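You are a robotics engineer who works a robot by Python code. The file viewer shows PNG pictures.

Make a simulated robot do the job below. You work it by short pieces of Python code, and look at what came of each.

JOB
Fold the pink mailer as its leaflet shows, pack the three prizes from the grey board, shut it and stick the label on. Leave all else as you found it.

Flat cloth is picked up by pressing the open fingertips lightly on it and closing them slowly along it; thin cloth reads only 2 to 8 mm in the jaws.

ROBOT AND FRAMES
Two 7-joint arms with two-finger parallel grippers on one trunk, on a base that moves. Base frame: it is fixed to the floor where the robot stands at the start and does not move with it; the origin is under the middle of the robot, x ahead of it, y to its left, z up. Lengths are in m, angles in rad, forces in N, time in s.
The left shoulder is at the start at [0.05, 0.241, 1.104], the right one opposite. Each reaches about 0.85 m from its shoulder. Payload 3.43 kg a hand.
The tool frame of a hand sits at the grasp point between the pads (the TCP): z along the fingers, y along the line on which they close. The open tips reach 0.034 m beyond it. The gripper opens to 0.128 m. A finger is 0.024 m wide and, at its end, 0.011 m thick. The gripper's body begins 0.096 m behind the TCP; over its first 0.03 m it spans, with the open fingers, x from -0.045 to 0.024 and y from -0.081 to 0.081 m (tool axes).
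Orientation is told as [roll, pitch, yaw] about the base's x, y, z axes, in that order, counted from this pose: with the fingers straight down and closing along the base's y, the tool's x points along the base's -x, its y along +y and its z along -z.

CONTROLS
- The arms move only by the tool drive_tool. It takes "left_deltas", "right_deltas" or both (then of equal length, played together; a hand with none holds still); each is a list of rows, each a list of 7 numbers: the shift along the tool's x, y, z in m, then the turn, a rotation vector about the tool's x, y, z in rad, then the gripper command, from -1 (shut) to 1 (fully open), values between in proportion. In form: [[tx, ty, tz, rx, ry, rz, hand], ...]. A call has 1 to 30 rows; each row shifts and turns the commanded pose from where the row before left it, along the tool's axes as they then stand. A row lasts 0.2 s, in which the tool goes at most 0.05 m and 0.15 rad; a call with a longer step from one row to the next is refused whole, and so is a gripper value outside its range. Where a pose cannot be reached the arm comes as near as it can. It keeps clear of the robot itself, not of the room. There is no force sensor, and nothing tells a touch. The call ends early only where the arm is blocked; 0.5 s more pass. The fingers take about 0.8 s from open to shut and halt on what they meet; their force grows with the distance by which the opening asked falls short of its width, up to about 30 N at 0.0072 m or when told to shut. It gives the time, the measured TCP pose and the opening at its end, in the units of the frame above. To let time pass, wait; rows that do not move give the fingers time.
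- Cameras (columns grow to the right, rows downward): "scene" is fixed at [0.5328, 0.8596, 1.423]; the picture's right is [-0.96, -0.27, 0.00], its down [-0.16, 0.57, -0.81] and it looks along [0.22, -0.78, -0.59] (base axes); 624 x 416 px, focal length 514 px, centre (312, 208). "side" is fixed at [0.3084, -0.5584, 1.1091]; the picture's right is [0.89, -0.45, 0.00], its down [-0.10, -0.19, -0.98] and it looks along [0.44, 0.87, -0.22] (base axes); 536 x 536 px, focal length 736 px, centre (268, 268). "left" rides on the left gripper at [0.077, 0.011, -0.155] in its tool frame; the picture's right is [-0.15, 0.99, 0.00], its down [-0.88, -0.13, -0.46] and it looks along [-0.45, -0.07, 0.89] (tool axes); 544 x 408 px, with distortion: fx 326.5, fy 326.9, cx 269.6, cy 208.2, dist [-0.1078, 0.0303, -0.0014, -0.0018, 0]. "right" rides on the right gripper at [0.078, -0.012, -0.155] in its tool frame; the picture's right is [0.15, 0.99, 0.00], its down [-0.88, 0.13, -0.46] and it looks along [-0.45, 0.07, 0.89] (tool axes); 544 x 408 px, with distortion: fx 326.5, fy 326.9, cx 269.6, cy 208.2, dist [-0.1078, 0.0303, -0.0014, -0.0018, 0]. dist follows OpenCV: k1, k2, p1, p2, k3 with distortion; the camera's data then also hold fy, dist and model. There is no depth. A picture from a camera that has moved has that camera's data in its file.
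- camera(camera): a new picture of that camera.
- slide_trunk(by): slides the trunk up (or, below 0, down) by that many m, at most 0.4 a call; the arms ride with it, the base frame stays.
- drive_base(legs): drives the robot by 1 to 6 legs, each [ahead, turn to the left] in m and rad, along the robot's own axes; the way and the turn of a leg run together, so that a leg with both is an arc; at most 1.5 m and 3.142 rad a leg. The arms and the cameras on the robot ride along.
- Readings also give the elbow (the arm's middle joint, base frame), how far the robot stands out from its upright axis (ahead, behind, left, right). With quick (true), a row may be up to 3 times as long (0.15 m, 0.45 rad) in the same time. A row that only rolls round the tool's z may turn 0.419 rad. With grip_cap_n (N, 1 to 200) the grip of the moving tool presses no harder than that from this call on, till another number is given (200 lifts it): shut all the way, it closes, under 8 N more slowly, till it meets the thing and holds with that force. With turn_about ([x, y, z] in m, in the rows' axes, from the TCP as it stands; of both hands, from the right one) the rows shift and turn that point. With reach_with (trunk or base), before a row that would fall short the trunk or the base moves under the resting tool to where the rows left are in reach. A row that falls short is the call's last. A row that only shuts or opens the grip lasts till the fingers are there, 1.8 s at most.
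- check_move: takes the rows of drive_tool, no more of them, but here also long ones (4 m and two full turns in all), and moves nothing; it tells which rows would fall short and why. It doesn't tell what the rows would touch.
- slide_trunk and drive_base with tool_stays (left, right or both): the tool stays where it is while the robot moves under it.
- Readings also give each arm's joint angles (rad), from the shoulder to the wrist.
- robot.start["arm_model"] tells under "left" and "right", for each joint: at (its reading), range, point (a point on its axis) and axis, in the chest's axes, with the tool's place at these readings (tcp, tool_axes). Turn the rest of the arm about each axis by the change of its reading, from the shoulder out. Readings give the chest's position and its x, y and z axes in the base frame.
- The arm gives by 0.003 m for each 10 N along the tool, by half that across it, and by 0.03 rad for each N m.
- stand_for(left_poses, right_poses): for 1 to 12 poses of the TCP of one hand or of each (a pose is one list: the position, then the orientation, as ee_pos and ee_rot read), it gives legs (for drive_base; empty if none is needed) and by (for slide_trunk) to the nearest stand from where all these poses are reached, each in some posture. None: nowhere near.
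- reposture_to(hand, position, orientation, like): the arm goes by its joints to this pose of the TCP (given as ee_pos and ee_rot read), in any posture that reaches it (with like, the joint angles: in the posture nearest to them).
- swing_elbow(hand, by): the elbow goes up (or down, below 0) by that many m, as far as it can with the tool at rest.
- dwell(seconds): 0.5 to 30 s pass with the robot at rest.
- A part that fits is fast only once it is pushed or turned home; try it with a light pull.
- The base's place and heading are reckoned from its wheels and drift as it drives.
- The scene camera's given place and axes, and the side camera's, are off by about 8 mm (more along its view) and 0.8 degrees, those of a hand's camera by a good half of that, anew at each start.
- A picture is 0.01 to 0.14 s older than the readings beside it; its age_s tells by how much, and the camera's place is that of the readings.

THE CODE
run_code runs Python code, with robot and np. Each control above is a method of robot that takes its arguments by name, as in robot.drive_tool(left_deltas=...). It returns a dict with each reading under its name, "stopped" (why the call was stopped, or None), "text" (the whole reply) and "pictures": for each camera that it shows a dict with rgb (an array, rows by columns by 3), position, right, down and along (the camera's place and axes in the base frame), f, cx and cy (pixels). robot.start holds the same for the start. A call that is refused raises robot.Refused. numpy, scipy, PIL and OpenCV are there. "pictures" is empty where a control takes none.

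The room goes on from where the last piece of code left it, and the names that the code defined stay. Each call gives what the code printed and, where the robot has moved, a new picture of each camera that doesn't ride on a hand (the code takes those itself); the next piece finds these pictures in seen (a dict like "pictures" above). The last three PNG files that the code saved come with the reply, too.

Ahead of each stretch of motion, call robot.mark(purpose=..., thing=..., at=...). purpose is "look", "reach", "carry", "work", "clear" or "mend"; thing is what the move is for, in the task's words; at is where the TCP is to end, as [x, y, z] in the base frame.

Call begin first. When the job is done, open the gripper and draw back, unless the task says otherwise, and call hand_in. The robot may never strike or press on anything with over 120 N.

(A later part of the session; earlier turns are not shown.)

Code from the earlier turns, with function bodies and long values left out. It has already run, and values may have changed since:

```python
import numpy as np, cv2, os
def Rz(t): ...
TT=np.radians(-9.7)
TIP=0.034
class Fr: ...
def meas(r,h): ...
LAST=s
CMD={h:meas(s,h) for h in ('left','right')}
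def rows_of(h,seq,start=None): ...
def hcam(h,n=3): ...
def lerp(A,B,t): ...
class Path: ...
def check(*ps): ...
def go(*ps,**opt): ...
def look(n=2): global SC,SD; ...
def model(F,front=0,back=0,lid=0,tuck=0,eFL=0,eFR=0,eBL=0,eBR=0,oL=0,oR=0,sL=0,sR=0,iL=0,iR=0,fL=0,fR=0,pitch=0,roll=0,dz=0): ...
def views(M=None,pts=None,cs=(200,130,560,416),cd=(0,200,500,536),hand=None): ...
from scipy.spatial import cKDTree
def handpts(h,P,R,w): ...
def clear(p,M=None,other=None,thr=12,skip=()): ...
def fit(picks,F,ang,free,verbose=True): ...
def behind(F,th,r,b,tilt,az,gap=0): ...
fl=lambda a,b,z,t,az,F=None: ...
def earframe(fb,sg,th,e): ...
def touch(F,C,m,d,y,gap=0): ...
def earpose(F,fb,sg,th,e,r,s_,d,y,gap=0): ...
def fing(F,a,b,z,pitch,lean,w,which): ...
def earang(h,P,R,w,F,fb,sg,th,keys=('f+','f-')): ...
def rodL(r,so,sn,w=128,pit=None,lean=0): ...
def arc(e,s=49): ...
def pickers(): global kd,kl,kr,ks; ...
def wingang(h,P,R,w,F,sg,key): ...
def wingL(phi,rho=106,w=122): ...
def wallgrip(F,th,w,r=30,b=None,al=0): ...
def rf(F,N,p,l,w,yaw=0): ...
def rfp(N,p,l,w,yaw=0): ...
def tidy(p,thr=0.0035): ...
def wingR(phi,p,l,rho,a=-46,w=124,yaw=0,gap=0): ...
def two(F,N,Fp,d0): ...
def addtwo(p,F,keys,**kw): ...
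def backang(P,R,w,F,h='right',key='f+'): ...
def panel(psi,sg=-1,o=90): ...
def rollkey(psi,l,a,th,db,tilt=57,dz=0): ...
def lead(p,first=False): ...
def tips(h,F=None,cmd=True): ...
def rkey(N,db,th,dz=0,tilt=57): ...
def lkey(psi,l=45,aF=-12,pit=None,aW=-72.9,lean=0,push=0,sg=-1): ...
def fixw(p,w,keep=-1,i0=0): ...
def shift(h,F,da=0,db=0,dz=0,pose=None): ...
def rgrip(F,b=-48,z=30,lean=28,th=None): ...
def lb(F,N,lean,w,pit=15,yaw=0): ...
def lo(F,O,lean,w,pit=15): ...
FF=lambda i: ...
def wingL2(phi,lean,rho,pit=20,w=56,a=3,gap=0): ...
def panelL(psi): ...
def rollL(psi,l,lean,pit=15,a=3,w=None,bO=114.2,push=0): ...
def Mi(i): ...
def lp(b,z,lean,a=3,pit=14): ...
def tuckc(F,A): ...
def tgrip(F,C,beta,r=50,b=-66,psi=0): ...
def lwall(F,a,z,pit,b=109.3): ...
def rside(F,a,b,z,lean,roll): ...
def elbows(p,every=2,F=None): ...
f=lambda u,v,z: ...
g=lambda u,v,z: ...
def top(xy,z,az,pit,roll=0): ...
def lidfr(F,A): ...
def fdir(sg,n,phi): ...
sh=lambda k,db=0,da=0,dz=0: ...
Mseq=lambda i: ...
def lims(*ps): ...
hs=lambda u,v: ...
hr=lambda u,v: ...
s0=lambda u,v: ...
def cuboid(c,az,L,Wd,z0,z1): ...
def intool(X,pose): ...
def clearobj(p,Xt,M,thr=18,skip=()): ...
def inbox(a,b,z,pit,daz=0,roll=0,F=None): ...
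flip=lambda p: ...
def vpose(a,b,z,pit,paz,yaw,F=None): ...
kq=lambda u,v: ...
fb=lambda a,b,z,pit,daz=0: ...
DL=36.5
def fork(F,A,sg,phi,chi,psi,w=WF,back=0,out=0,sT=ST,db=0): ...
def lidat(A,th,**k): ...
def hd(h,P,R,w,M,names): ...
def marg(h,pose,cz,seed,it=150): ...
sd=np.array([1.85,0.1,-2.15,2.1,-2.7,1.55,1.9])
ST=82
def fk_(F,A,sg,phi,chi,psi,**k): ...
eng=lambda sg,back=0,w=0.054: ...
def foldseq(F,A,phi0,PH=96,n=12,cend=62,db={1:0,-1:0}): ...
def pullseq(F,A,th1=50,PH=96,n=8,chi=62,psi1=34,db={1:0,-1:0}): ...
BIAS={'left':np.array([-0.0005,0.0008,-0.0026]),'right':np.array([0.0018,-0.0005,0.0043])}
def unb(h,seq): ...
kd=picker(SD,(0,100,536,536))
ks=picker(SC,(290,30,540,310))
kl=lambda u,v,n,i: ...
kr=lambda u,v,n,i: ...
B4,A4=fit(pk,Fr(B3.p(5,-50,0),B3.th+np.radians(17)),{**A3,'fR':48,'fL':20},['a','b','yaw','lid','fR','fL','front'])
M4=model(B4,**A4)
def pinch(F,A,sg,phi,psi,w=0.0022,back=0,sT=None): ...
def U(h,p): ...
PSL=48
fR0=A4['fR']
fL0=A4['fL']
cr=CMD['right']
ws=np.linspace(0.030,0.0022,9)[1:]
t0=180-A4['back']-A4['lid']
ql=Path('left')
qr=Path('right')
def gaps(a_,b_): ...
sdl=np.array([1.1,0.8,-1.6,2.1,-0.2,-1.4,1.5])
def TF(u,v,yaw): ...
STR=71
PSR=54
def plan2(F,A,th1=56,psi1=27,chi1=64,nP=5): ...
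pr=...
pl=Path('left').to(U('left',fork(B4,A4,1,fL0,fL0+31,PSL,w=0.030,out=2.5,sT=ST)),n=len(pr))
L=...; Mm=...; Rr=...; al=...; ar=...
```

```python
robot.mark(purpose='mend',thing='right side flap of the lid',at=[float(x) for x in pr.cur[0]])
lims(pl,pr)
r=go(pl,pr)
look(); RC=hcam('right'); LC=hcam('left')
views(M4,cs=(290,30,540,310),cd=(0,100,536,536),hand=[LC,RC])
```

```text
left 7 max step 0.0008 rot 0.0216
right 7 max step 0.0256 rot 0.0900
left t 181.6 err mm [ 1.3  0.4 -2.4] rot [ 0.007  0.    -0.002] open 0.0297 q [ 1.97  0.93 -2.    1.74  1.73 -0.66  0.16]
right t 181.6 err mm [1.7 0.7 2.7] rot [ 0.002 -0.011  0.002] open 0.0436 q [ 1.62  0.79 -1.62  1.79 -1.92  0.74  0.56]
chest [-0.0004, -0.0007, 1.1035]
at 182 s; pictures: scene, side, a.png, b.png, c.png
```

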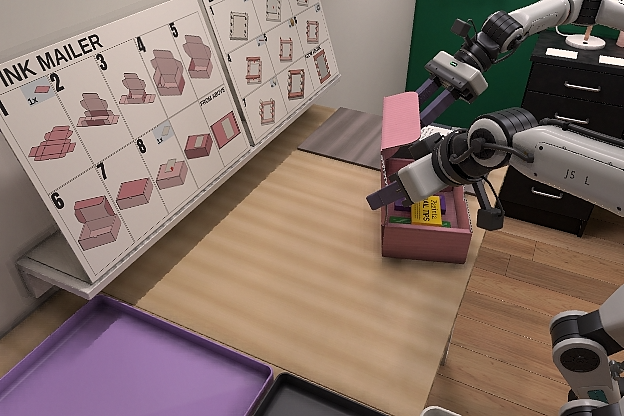

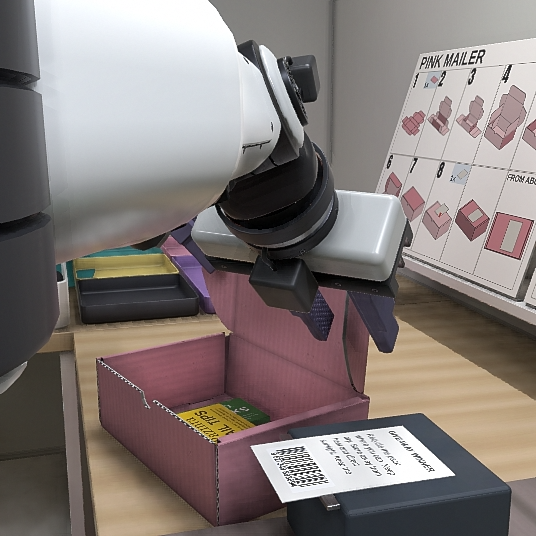

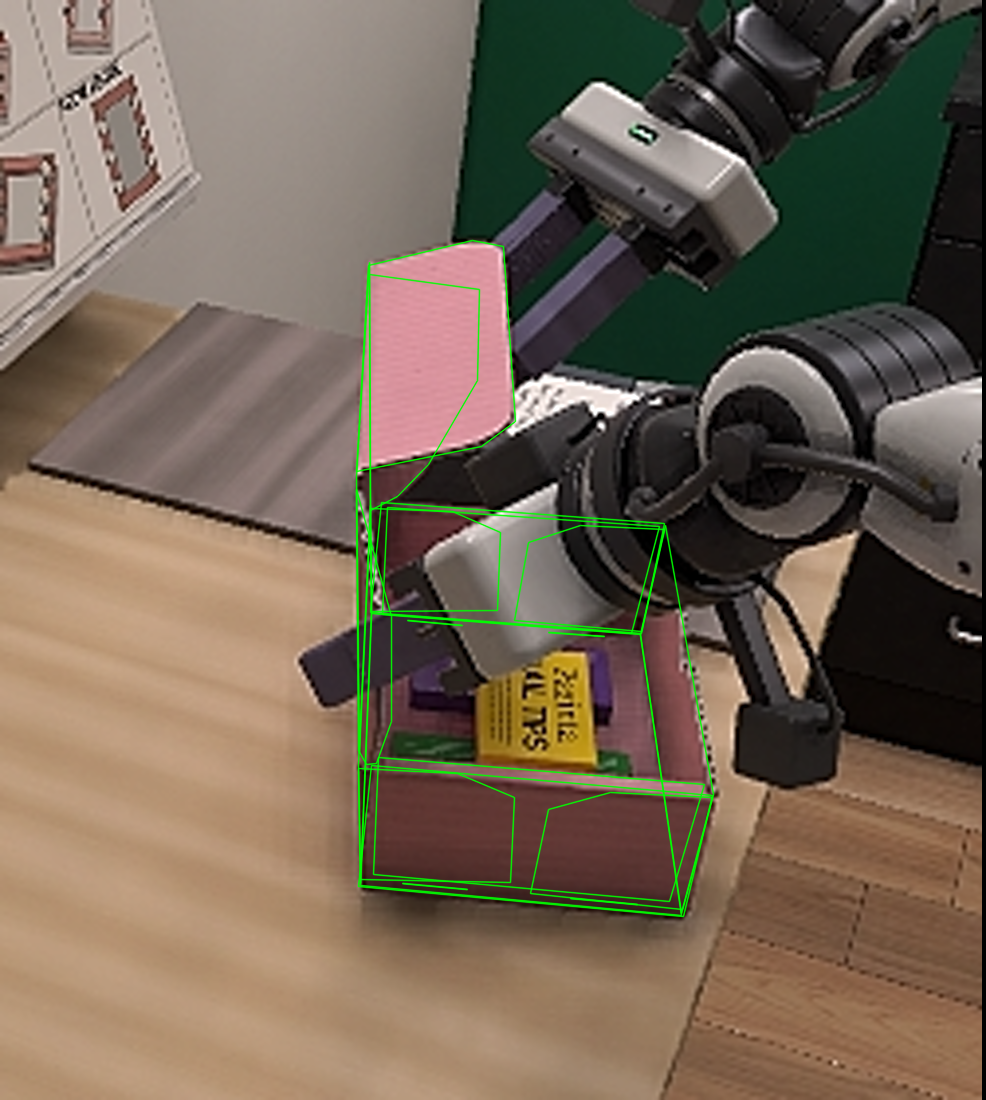

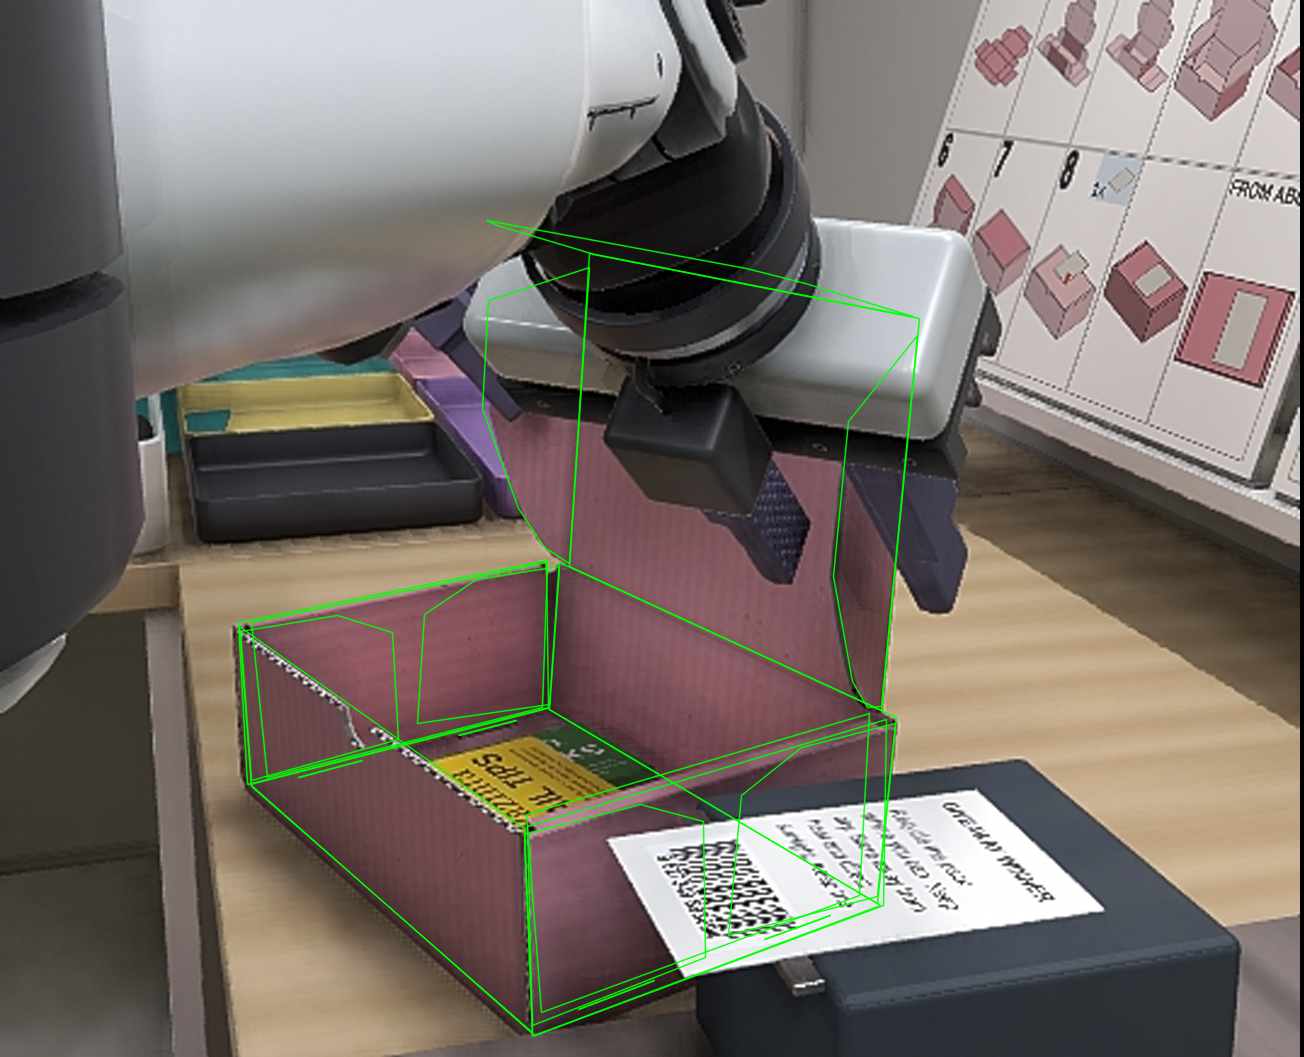

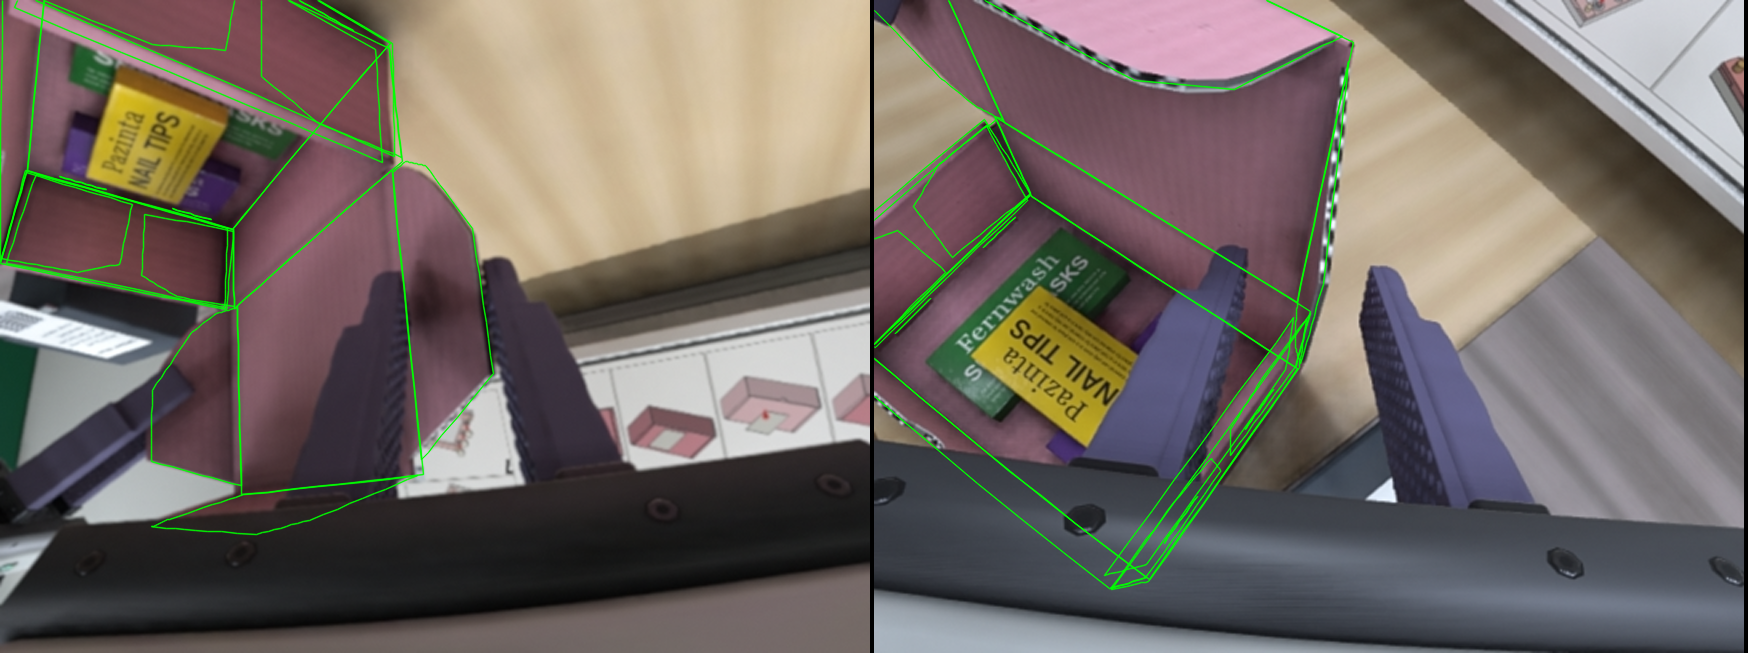

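```python
BIAS={'left':np.array([0.0003,0.0003,-0.0025]),'right':np.array([0.0012,0.0,0.0032])}
L,Rr,Mm=plan2(B4,A4,55,27,56)
z0=lambda seq:[(P,R,0.0 if w<0.003 else w) for P,R,w in seq]
pl=Path('left').wait(1); pr=Path('right').wait(1,0.0)
pl.seq+=z0(unb('left',L[:12])); pr.seq+=z0(unb('right',Rr[:12])); pl.cur=pl.seq[-1]; pr.cur=pr.seq[-1]
lims(pl,pr); print([round(s[2]*1000,1) for s in pl.seq])
robot.mark(purpose='work',thing='left side flap of the lid',at=[float(x) for x in pl.cur[0]])
r=go(pl,pr,grip_cap_n=22)
look(); RC=hcam('right'); LC=hcam('left')
views(Mm[11],cs=(290,30,540,310),cd=(0,100,536,536),hand=[LC,RC])
```

```text
left 13 max step 0.0070 rot 0.1687
right 13 max step 0.0045 rot 0.0774
[30.0, np.float64(26.5), np.float64(23.0), np.float64(19.6), np.float64(16.1), np.float64(12.6), np.float64(9.1), np.float64(5.7), 0.0, 0.0, 0.0, 0.0, 0.0]
Traceback (most recent call last):
  File "code156", line 8, in <module>
    r=go(pl,pr,grip_cap_n=22)
  File "code17", line 60, in go
    r=robot.drive_tool(**{p.h+'_deltas':rows_of(p.h,p.seq[i0:i1]) for p in ps},**opt)
Refused: row 2 steps farther than a row can; nothing moved
at 182 s; pictures: scene, side
```

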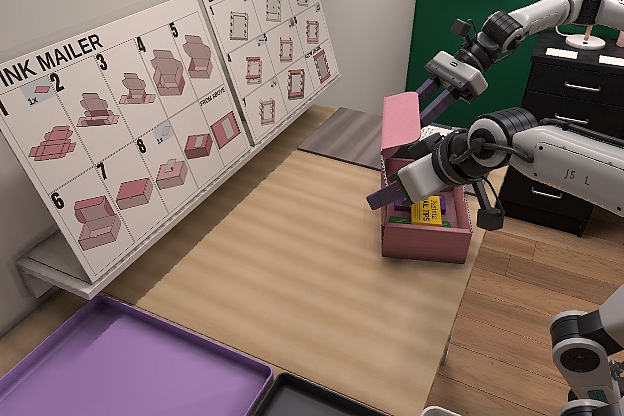

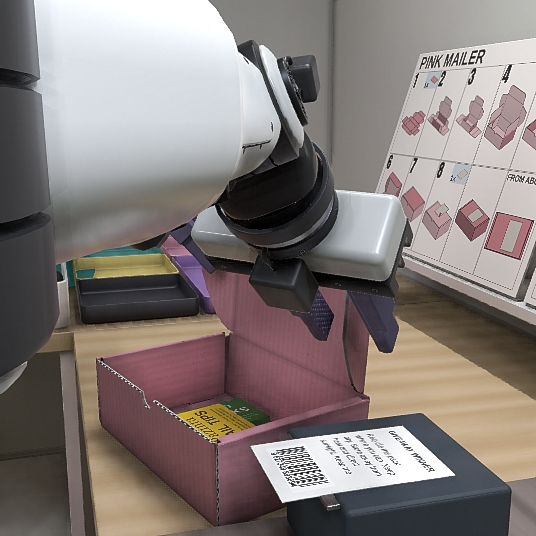

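```python
pl=Path('left').wait(1); pr=Path('right').wait(2,0.0)
Lz=z0(unb('left',L[:12])); pl.seq+=[(*lerp(CMD['left'],Lz[0],0.5),0.030)]+Lz; pr.seq+=z0(unb('right',Rr[:12])); pl.cur=pl.seq[-1]; pr.cur=pr.seq[-1]
lims(pl,pr)
robot.mark(purpose='work',thing='left side flap of the lid',at=[float(x) for x in pl.cur[0]])
r=go(pl,pr,grip_cap_n=22)
look(); RC=hcam('right'); LC=hcam('left')
views(Mm[11],cs=(290,30,540,310),cd=(0,100,536,536),hand=[LC,RC])
```

```text
left 14 max step 0.0057 rot 0.1004
right 14 max step 0.0045 rot 0.0774
left t 186.4 err mm [ 0.5 -1.1 -2.6] rot [ 0.003 -0.008 -0.004] open 0.0026 q [ 2.09  0.46 -2.05  1.9   1.15 -1.25  1.73]
right t 186.4 err mm [ 1.  -1.1  2.7] rot [ 0.004 -0.013  0.004] open 0.0022 q [ 1.61  0.66 -1.61  1.9  -2.3   1.06  1.13]
chest [-0.0003, -0.0008, 1.1044]
at 186 s; pictures: scene, side, a.png, b.png, c.png
```

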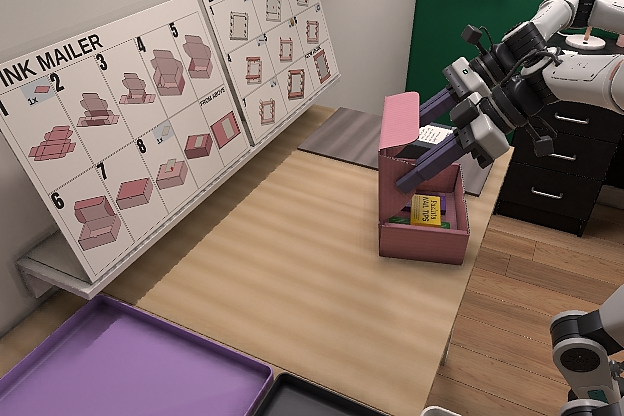

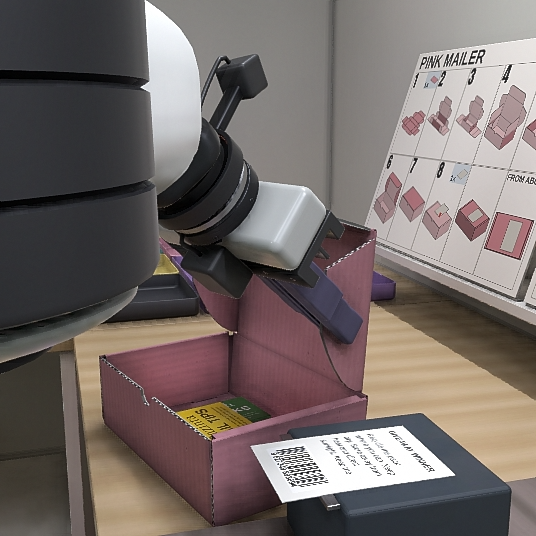

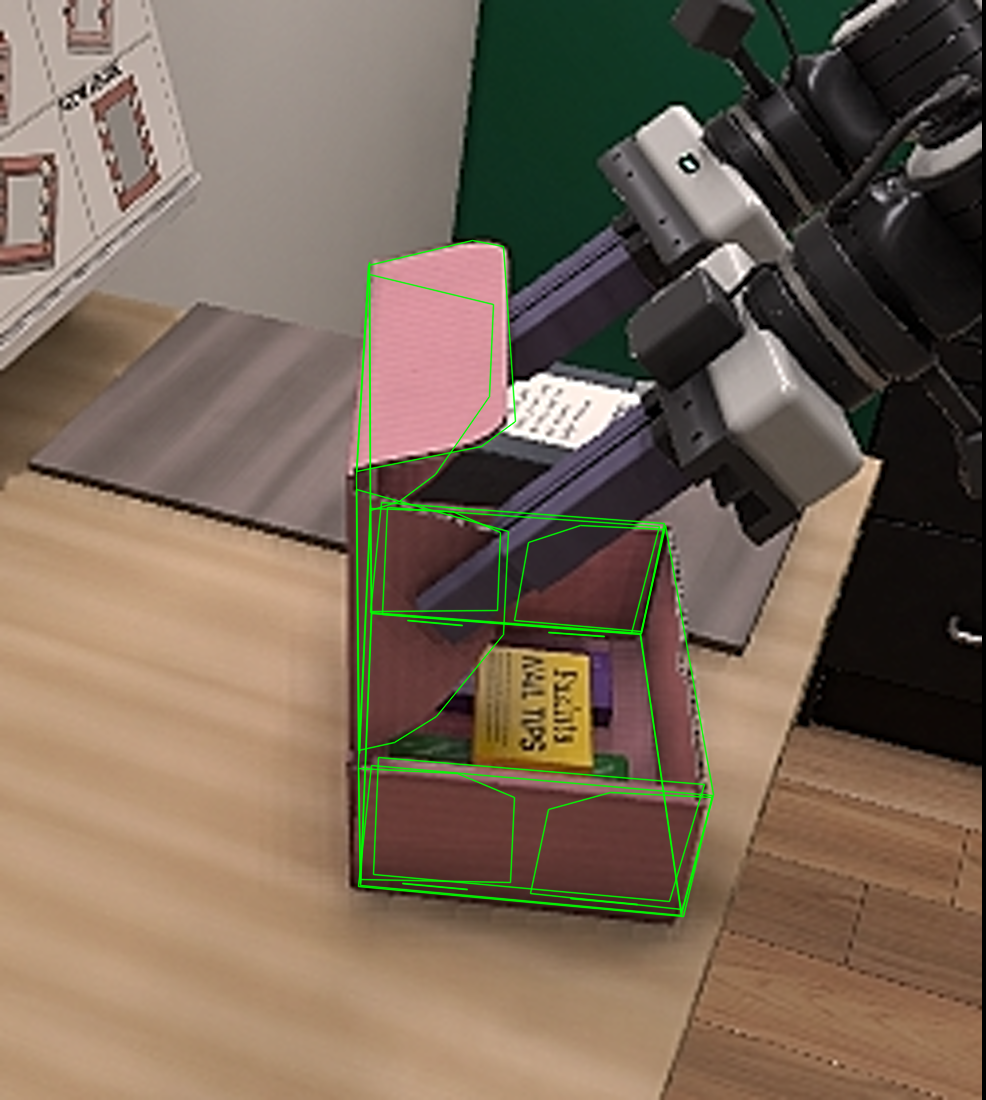

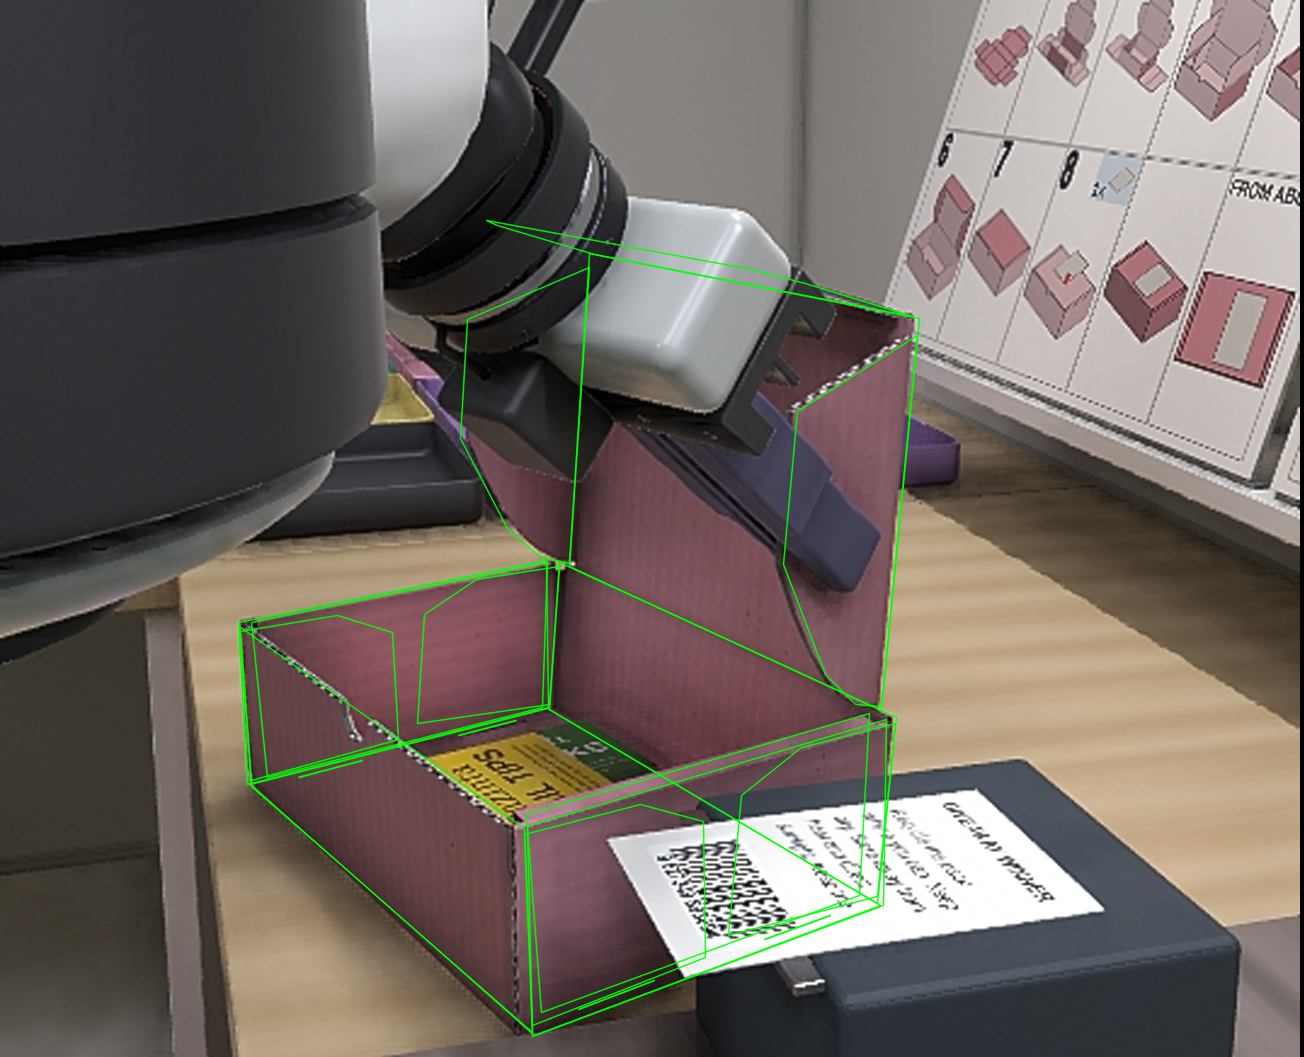

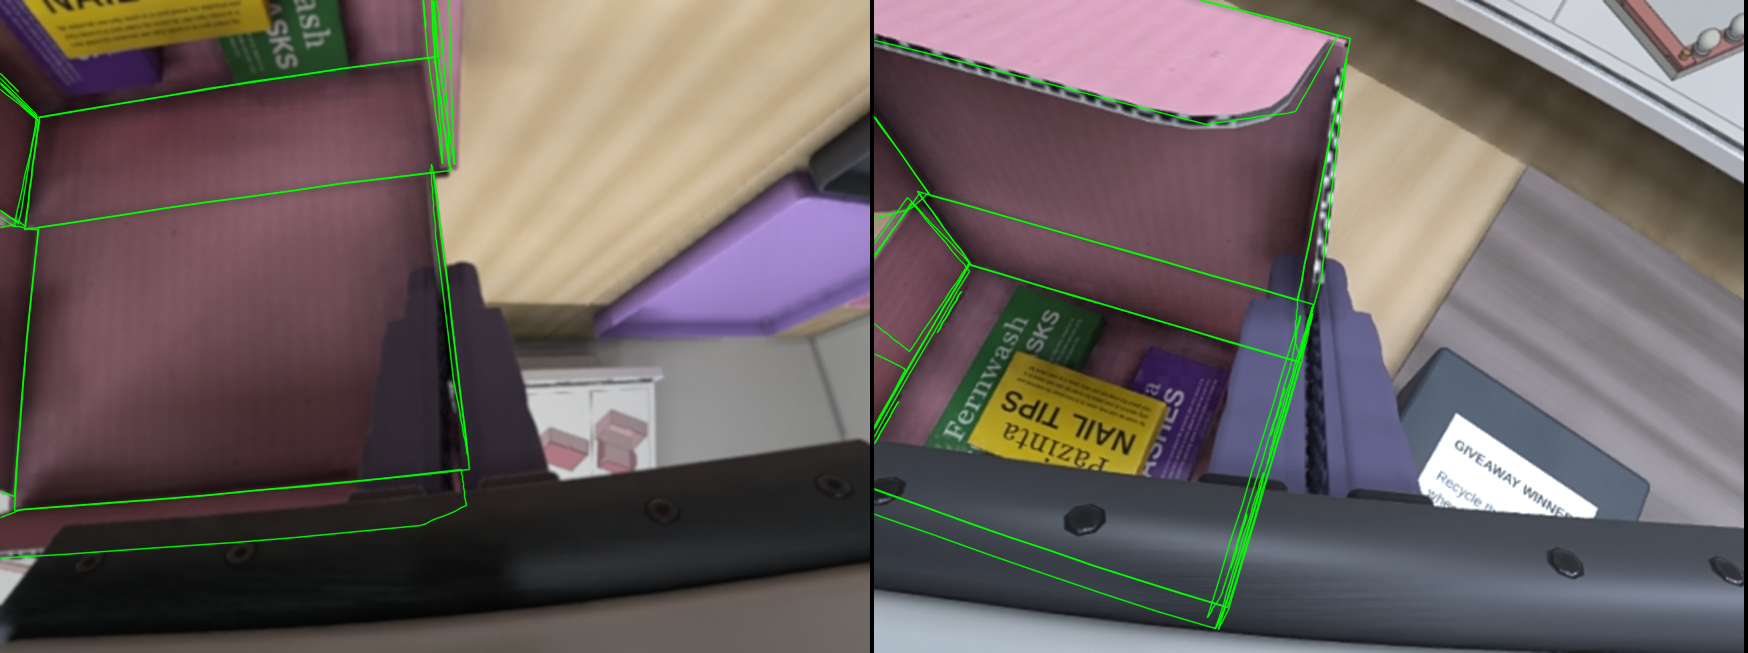

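```python
kl=lambda u,v,n,i:(LC,u/1.6,v/1.6,n,i); kr=lambda u,v,n,i:(RC,(u-874)/1.6,v/1.6,n,i)
pk=[kd(519,1026,'oR',0),kd(520,831,'oR',3),kd(882,728,'oR',2),kd(911,317,'lid',3),kd(793,411,'fR',4),kd(248,624,'front',2),kd(513,821,'front',3),kd(572,563,'fL',0),kd(876,705,'fR',0),
    ks(352,884,'oL',1),ks(676,920,'oL',0),ks(352,776,'oL',2),ks(699,806,'oL',3),ks(350,469,'lid',2),ks(370,266,'lid',3),
    kl(460,168,'oL',2),kl(434,176,'lid',1),kl(463,472,'lid',2),kr(1344,42,'lid',3),kr(1319,282,'fR',4),kr(1339,70,'fR',5)]
B5,A5=fit(pk,B4,{**A4,'fR':80,'fL':93},['a','b','yaw','lid','fR','front'])
def local(h,F,A,sg):
    "where the hand sits on the flap: chi, psi, upper tip corner s, d and b"
    P,R=meas(LAST,h); Hh,s,n=lidfr(F,A); Rb=F.R.T@R; u=-Rb[:,2]; b=np.array([0,sg,0.])
    y=Rb[:,1]; m=y*np.sign(y@-b); chi=np.degrees(np.arctan2(-(m@b),m@n)); psi=np.degrees(np.arccos(u@s)); up=Rb[:,0]*np.sign(Rb[:,0]@s)
    T=F.inv(P+TIP*R[:,2])+12*up-Hh-b*102.5
    return dict(chi=round(chi,1),psi=round(psi,1),tilt=round(np.degrees(np.arcsin(m@s)),1),s=round(T@s,1),N=round(T@n,1),B=round(T@b,1))
print(local('left',B5,A5,1),local('right',B5,A5,-1))
A5['fL']=94; M5=model(B5,**A5); views(M5,cs=(290,30,540,310),cd=(0,100,536,536),hand=[LC,RC])
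```

```text
{'a': 1.2, 'b': 3.2, 'yaw': -1.3, 'lid': 0.8, 'fR': 77.5, 'front': 89.6} res px [2.  4.6 4.2 0.5 0.9 1.6 0.9 1.3 0.3 1.1 0.7 3.5 1.9 1.9 1.  2.1 1.4 5.7 0.3 0.8 5.6]
{'chi': np.float64(94.1), 'psi': np.float64(48.1), 'tilt': np.float64(0.0), 's': np.float64(82.0), 'N': np.float64(26.8), 'B': np.float64(-4.6)} {'chi': np.float64(78.5), 'psi': np.float64(54.4), 'tilt': np.float64(-0.1), 's': np.float64(71.2), 'N': np.float64(22.0), 'B': np.float64(6.9)}
at 186 s; pictures: a.png, b.png, c.png
```

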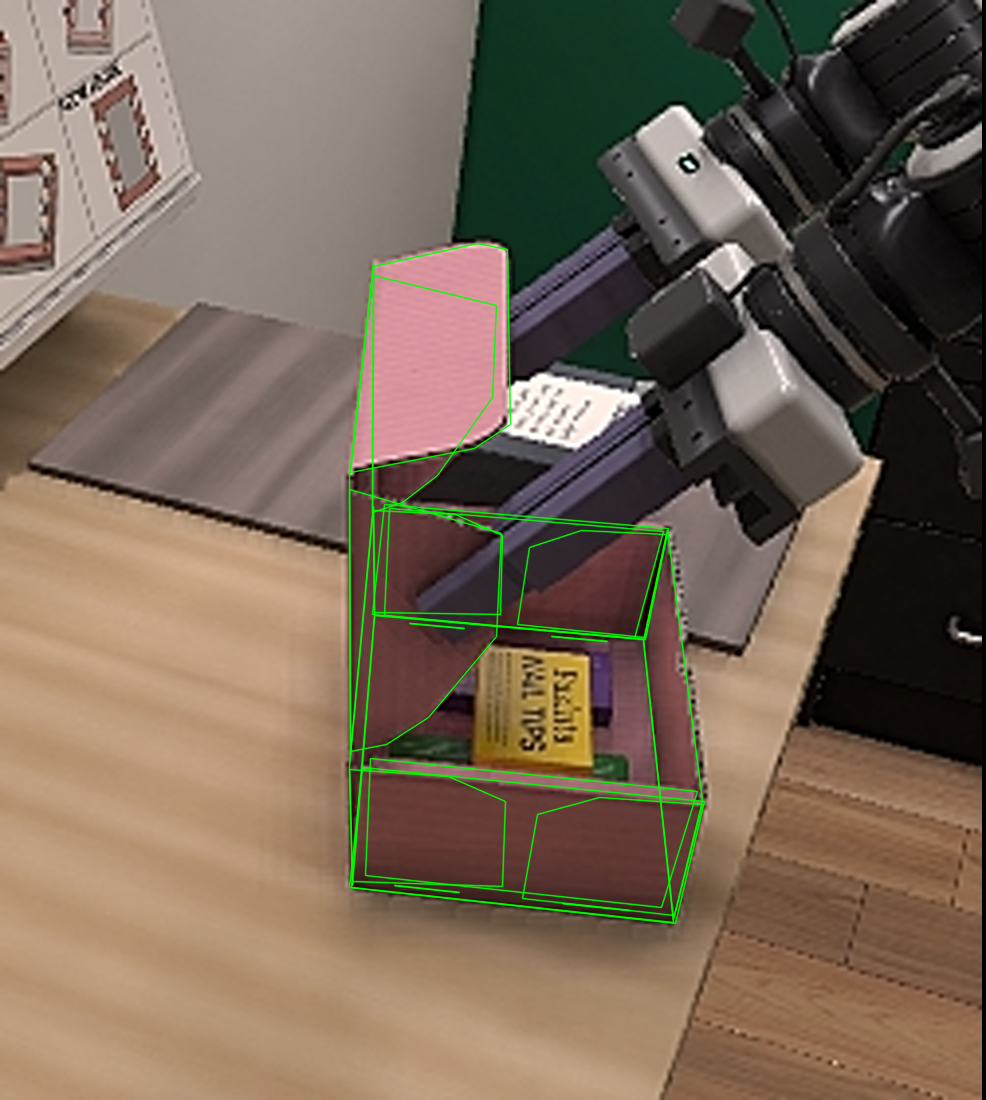

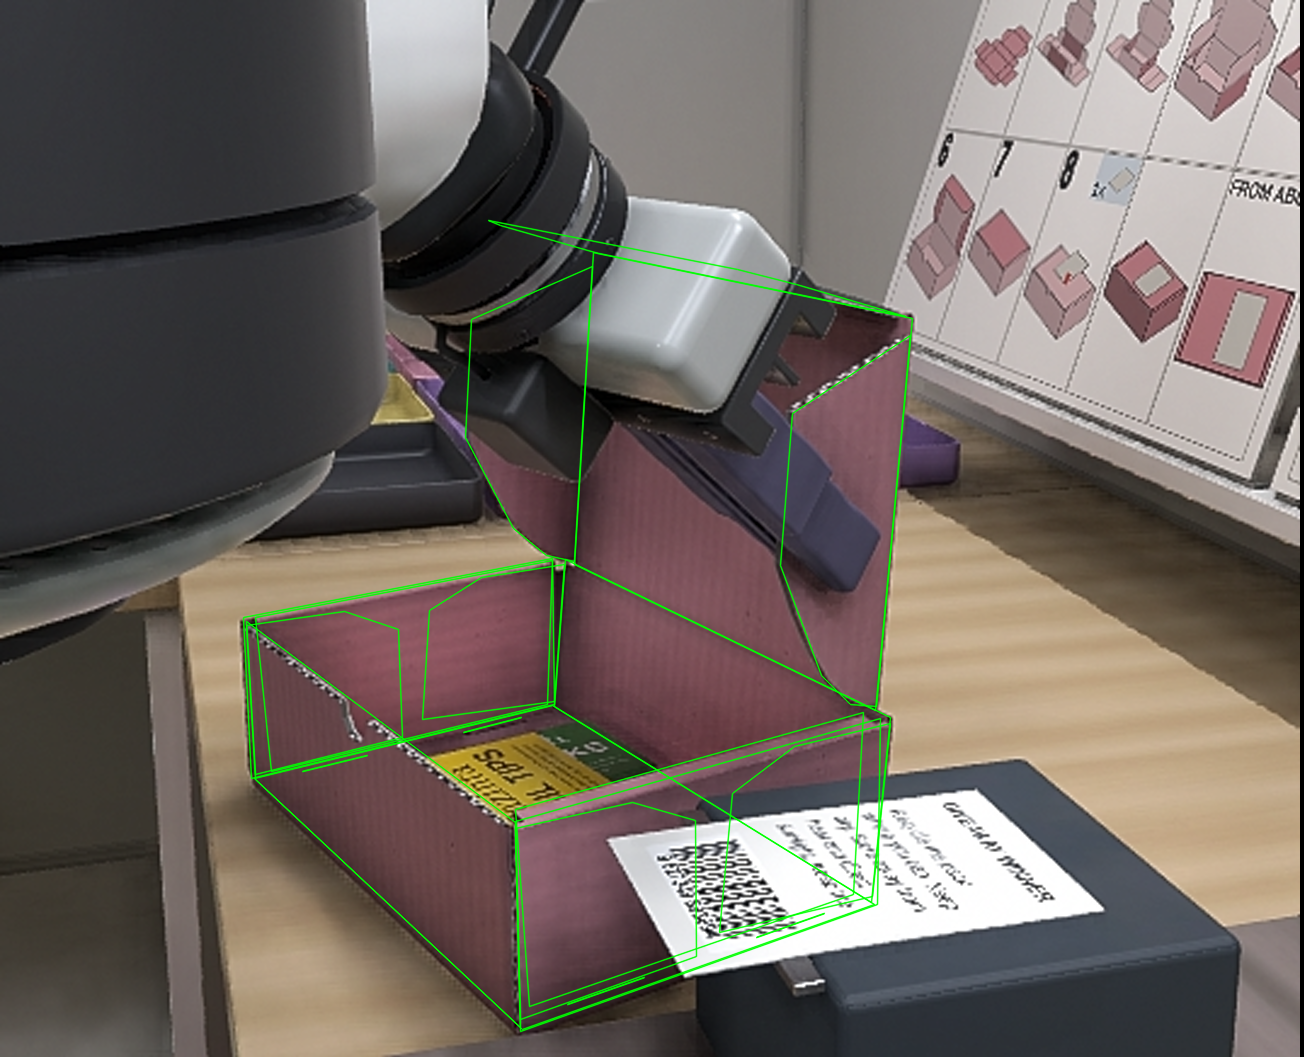

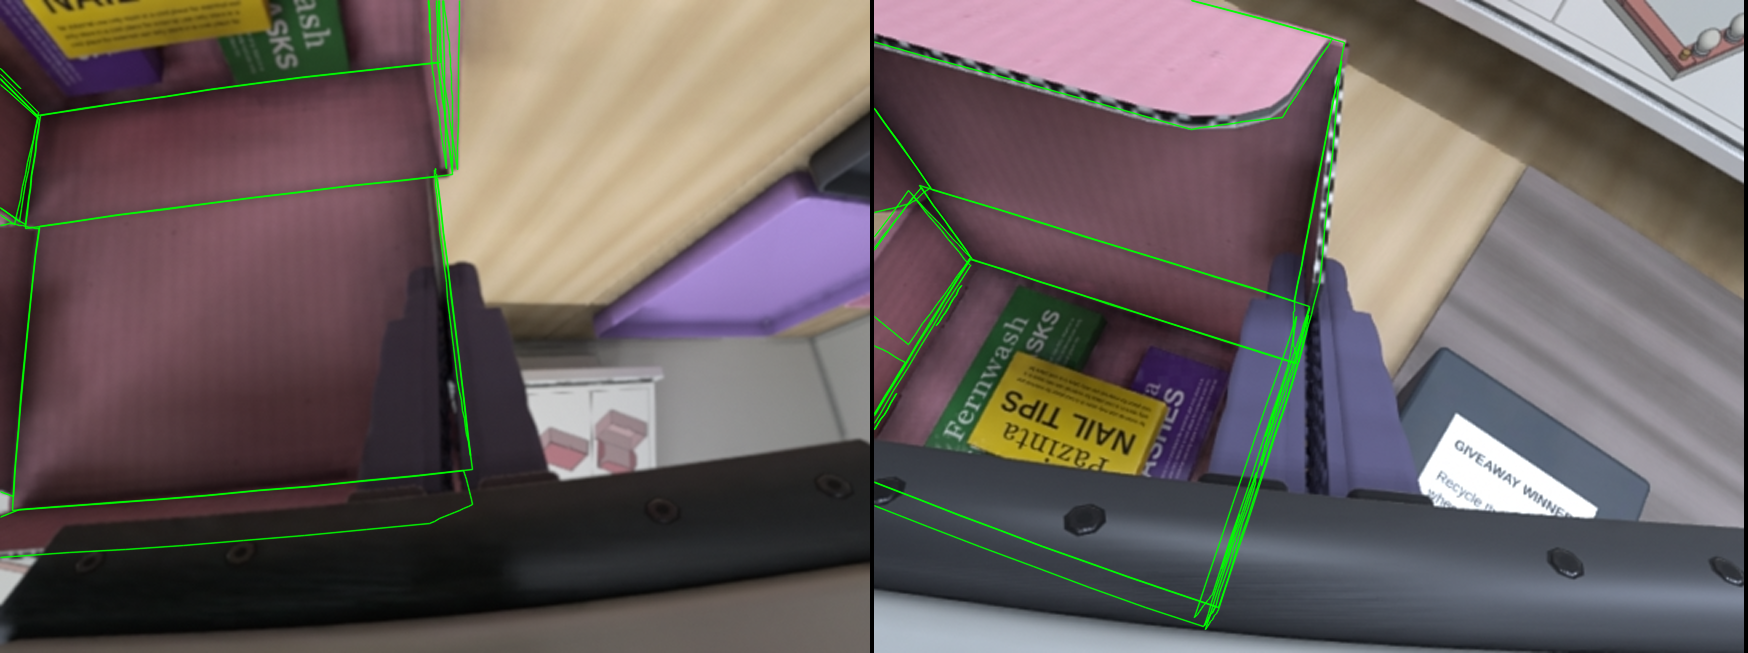

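```python
B5=Fr(B5.p(0,-2.5,0),B5.th); print(local('left',B5,A5,1),local('right',B5,A5,-1))
for h in ('left','right'): BIAS[h]=meas(LAST,h)[0]-CMD[h][0]
DL=38.0; STR=71.2; PSR=54
pr=Path('right'); seq=[(*fork(B5,A5,-1,ph,chi,PSR,w=w,sT=STR),w) for ph,chi,w in [(82,77,0.007),(88,73,0.014),(94,69,0.021),(100,66,0.028)]]
pr.seq=unb('right',seq); pr.cur=pr.seq[-1]; lead(pr); pr.seq[0]=(*pr.seq[0][:2],0.011); lims(pr); print(np.round(rows_of('right',pr.seq),4))
robot.mark(purpose='work',thing='right side flap of the lid',at=[float(x) for x in pr.cur[0]])
r=go(pr)
look(); RC=hcam('right'); LC=hcam('left')
A5['fR']=100; M5=model(B5,**A5); views(M5,cs=(290,30,540,310),cd=(0,100,536,536),hand=[LC,RC])
```

```text
{'chi': np.float64(94.1), 'psi': np.float64(48.1), 'tilt': np.float64(0.0), 's': np.float64(82.0), 'N': np.float64(26.8), 'B': np.float64(-2.1)} {'chi': np.float64(78.5), 'psi': np.float64(54.4), 'tilt': np.float64(-0.1), 's': np.float64(71.2), 'N': np.float64(22.0), 'B': np.float64(4.4)}
right 4 max step 0.0038 rot 0.0698
[[ 0.0001 -0.0028 -0.0002  0.0239  0.0069 -0.0166 -0.8281]
 [-0.0001 -0.0034 -0.0002  0.0565 -0.     -0.041  -0.6719]
 [-0.     -0.0033 -0.      0.0565 -0.     -0.041  -0.5625]
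 [ 0.0002 -0.0038  0.0003  0.0424 -0.     -0.0308 -0.5625]]
left t 187.6 err mm [ 0.5  0.4 -1.9] rot [ 0.007 -0.005  0.004] open 0.0026 q [ 2.09  0.46 -2.05  1.9   1.15 -1.26  1.73]
right t 187.6 err mm [ 0.6 -1.6  3. ] rot [-0.    -0.011  0.001] open 0.0281 q [ 1.62  0.72 -1.62  1.87 -2.14  0.85  0.86]
chest [0.0002, -0.0, 1.1041]
at 188 s; pictures: scene, side, a.png, b.png, c.png
```

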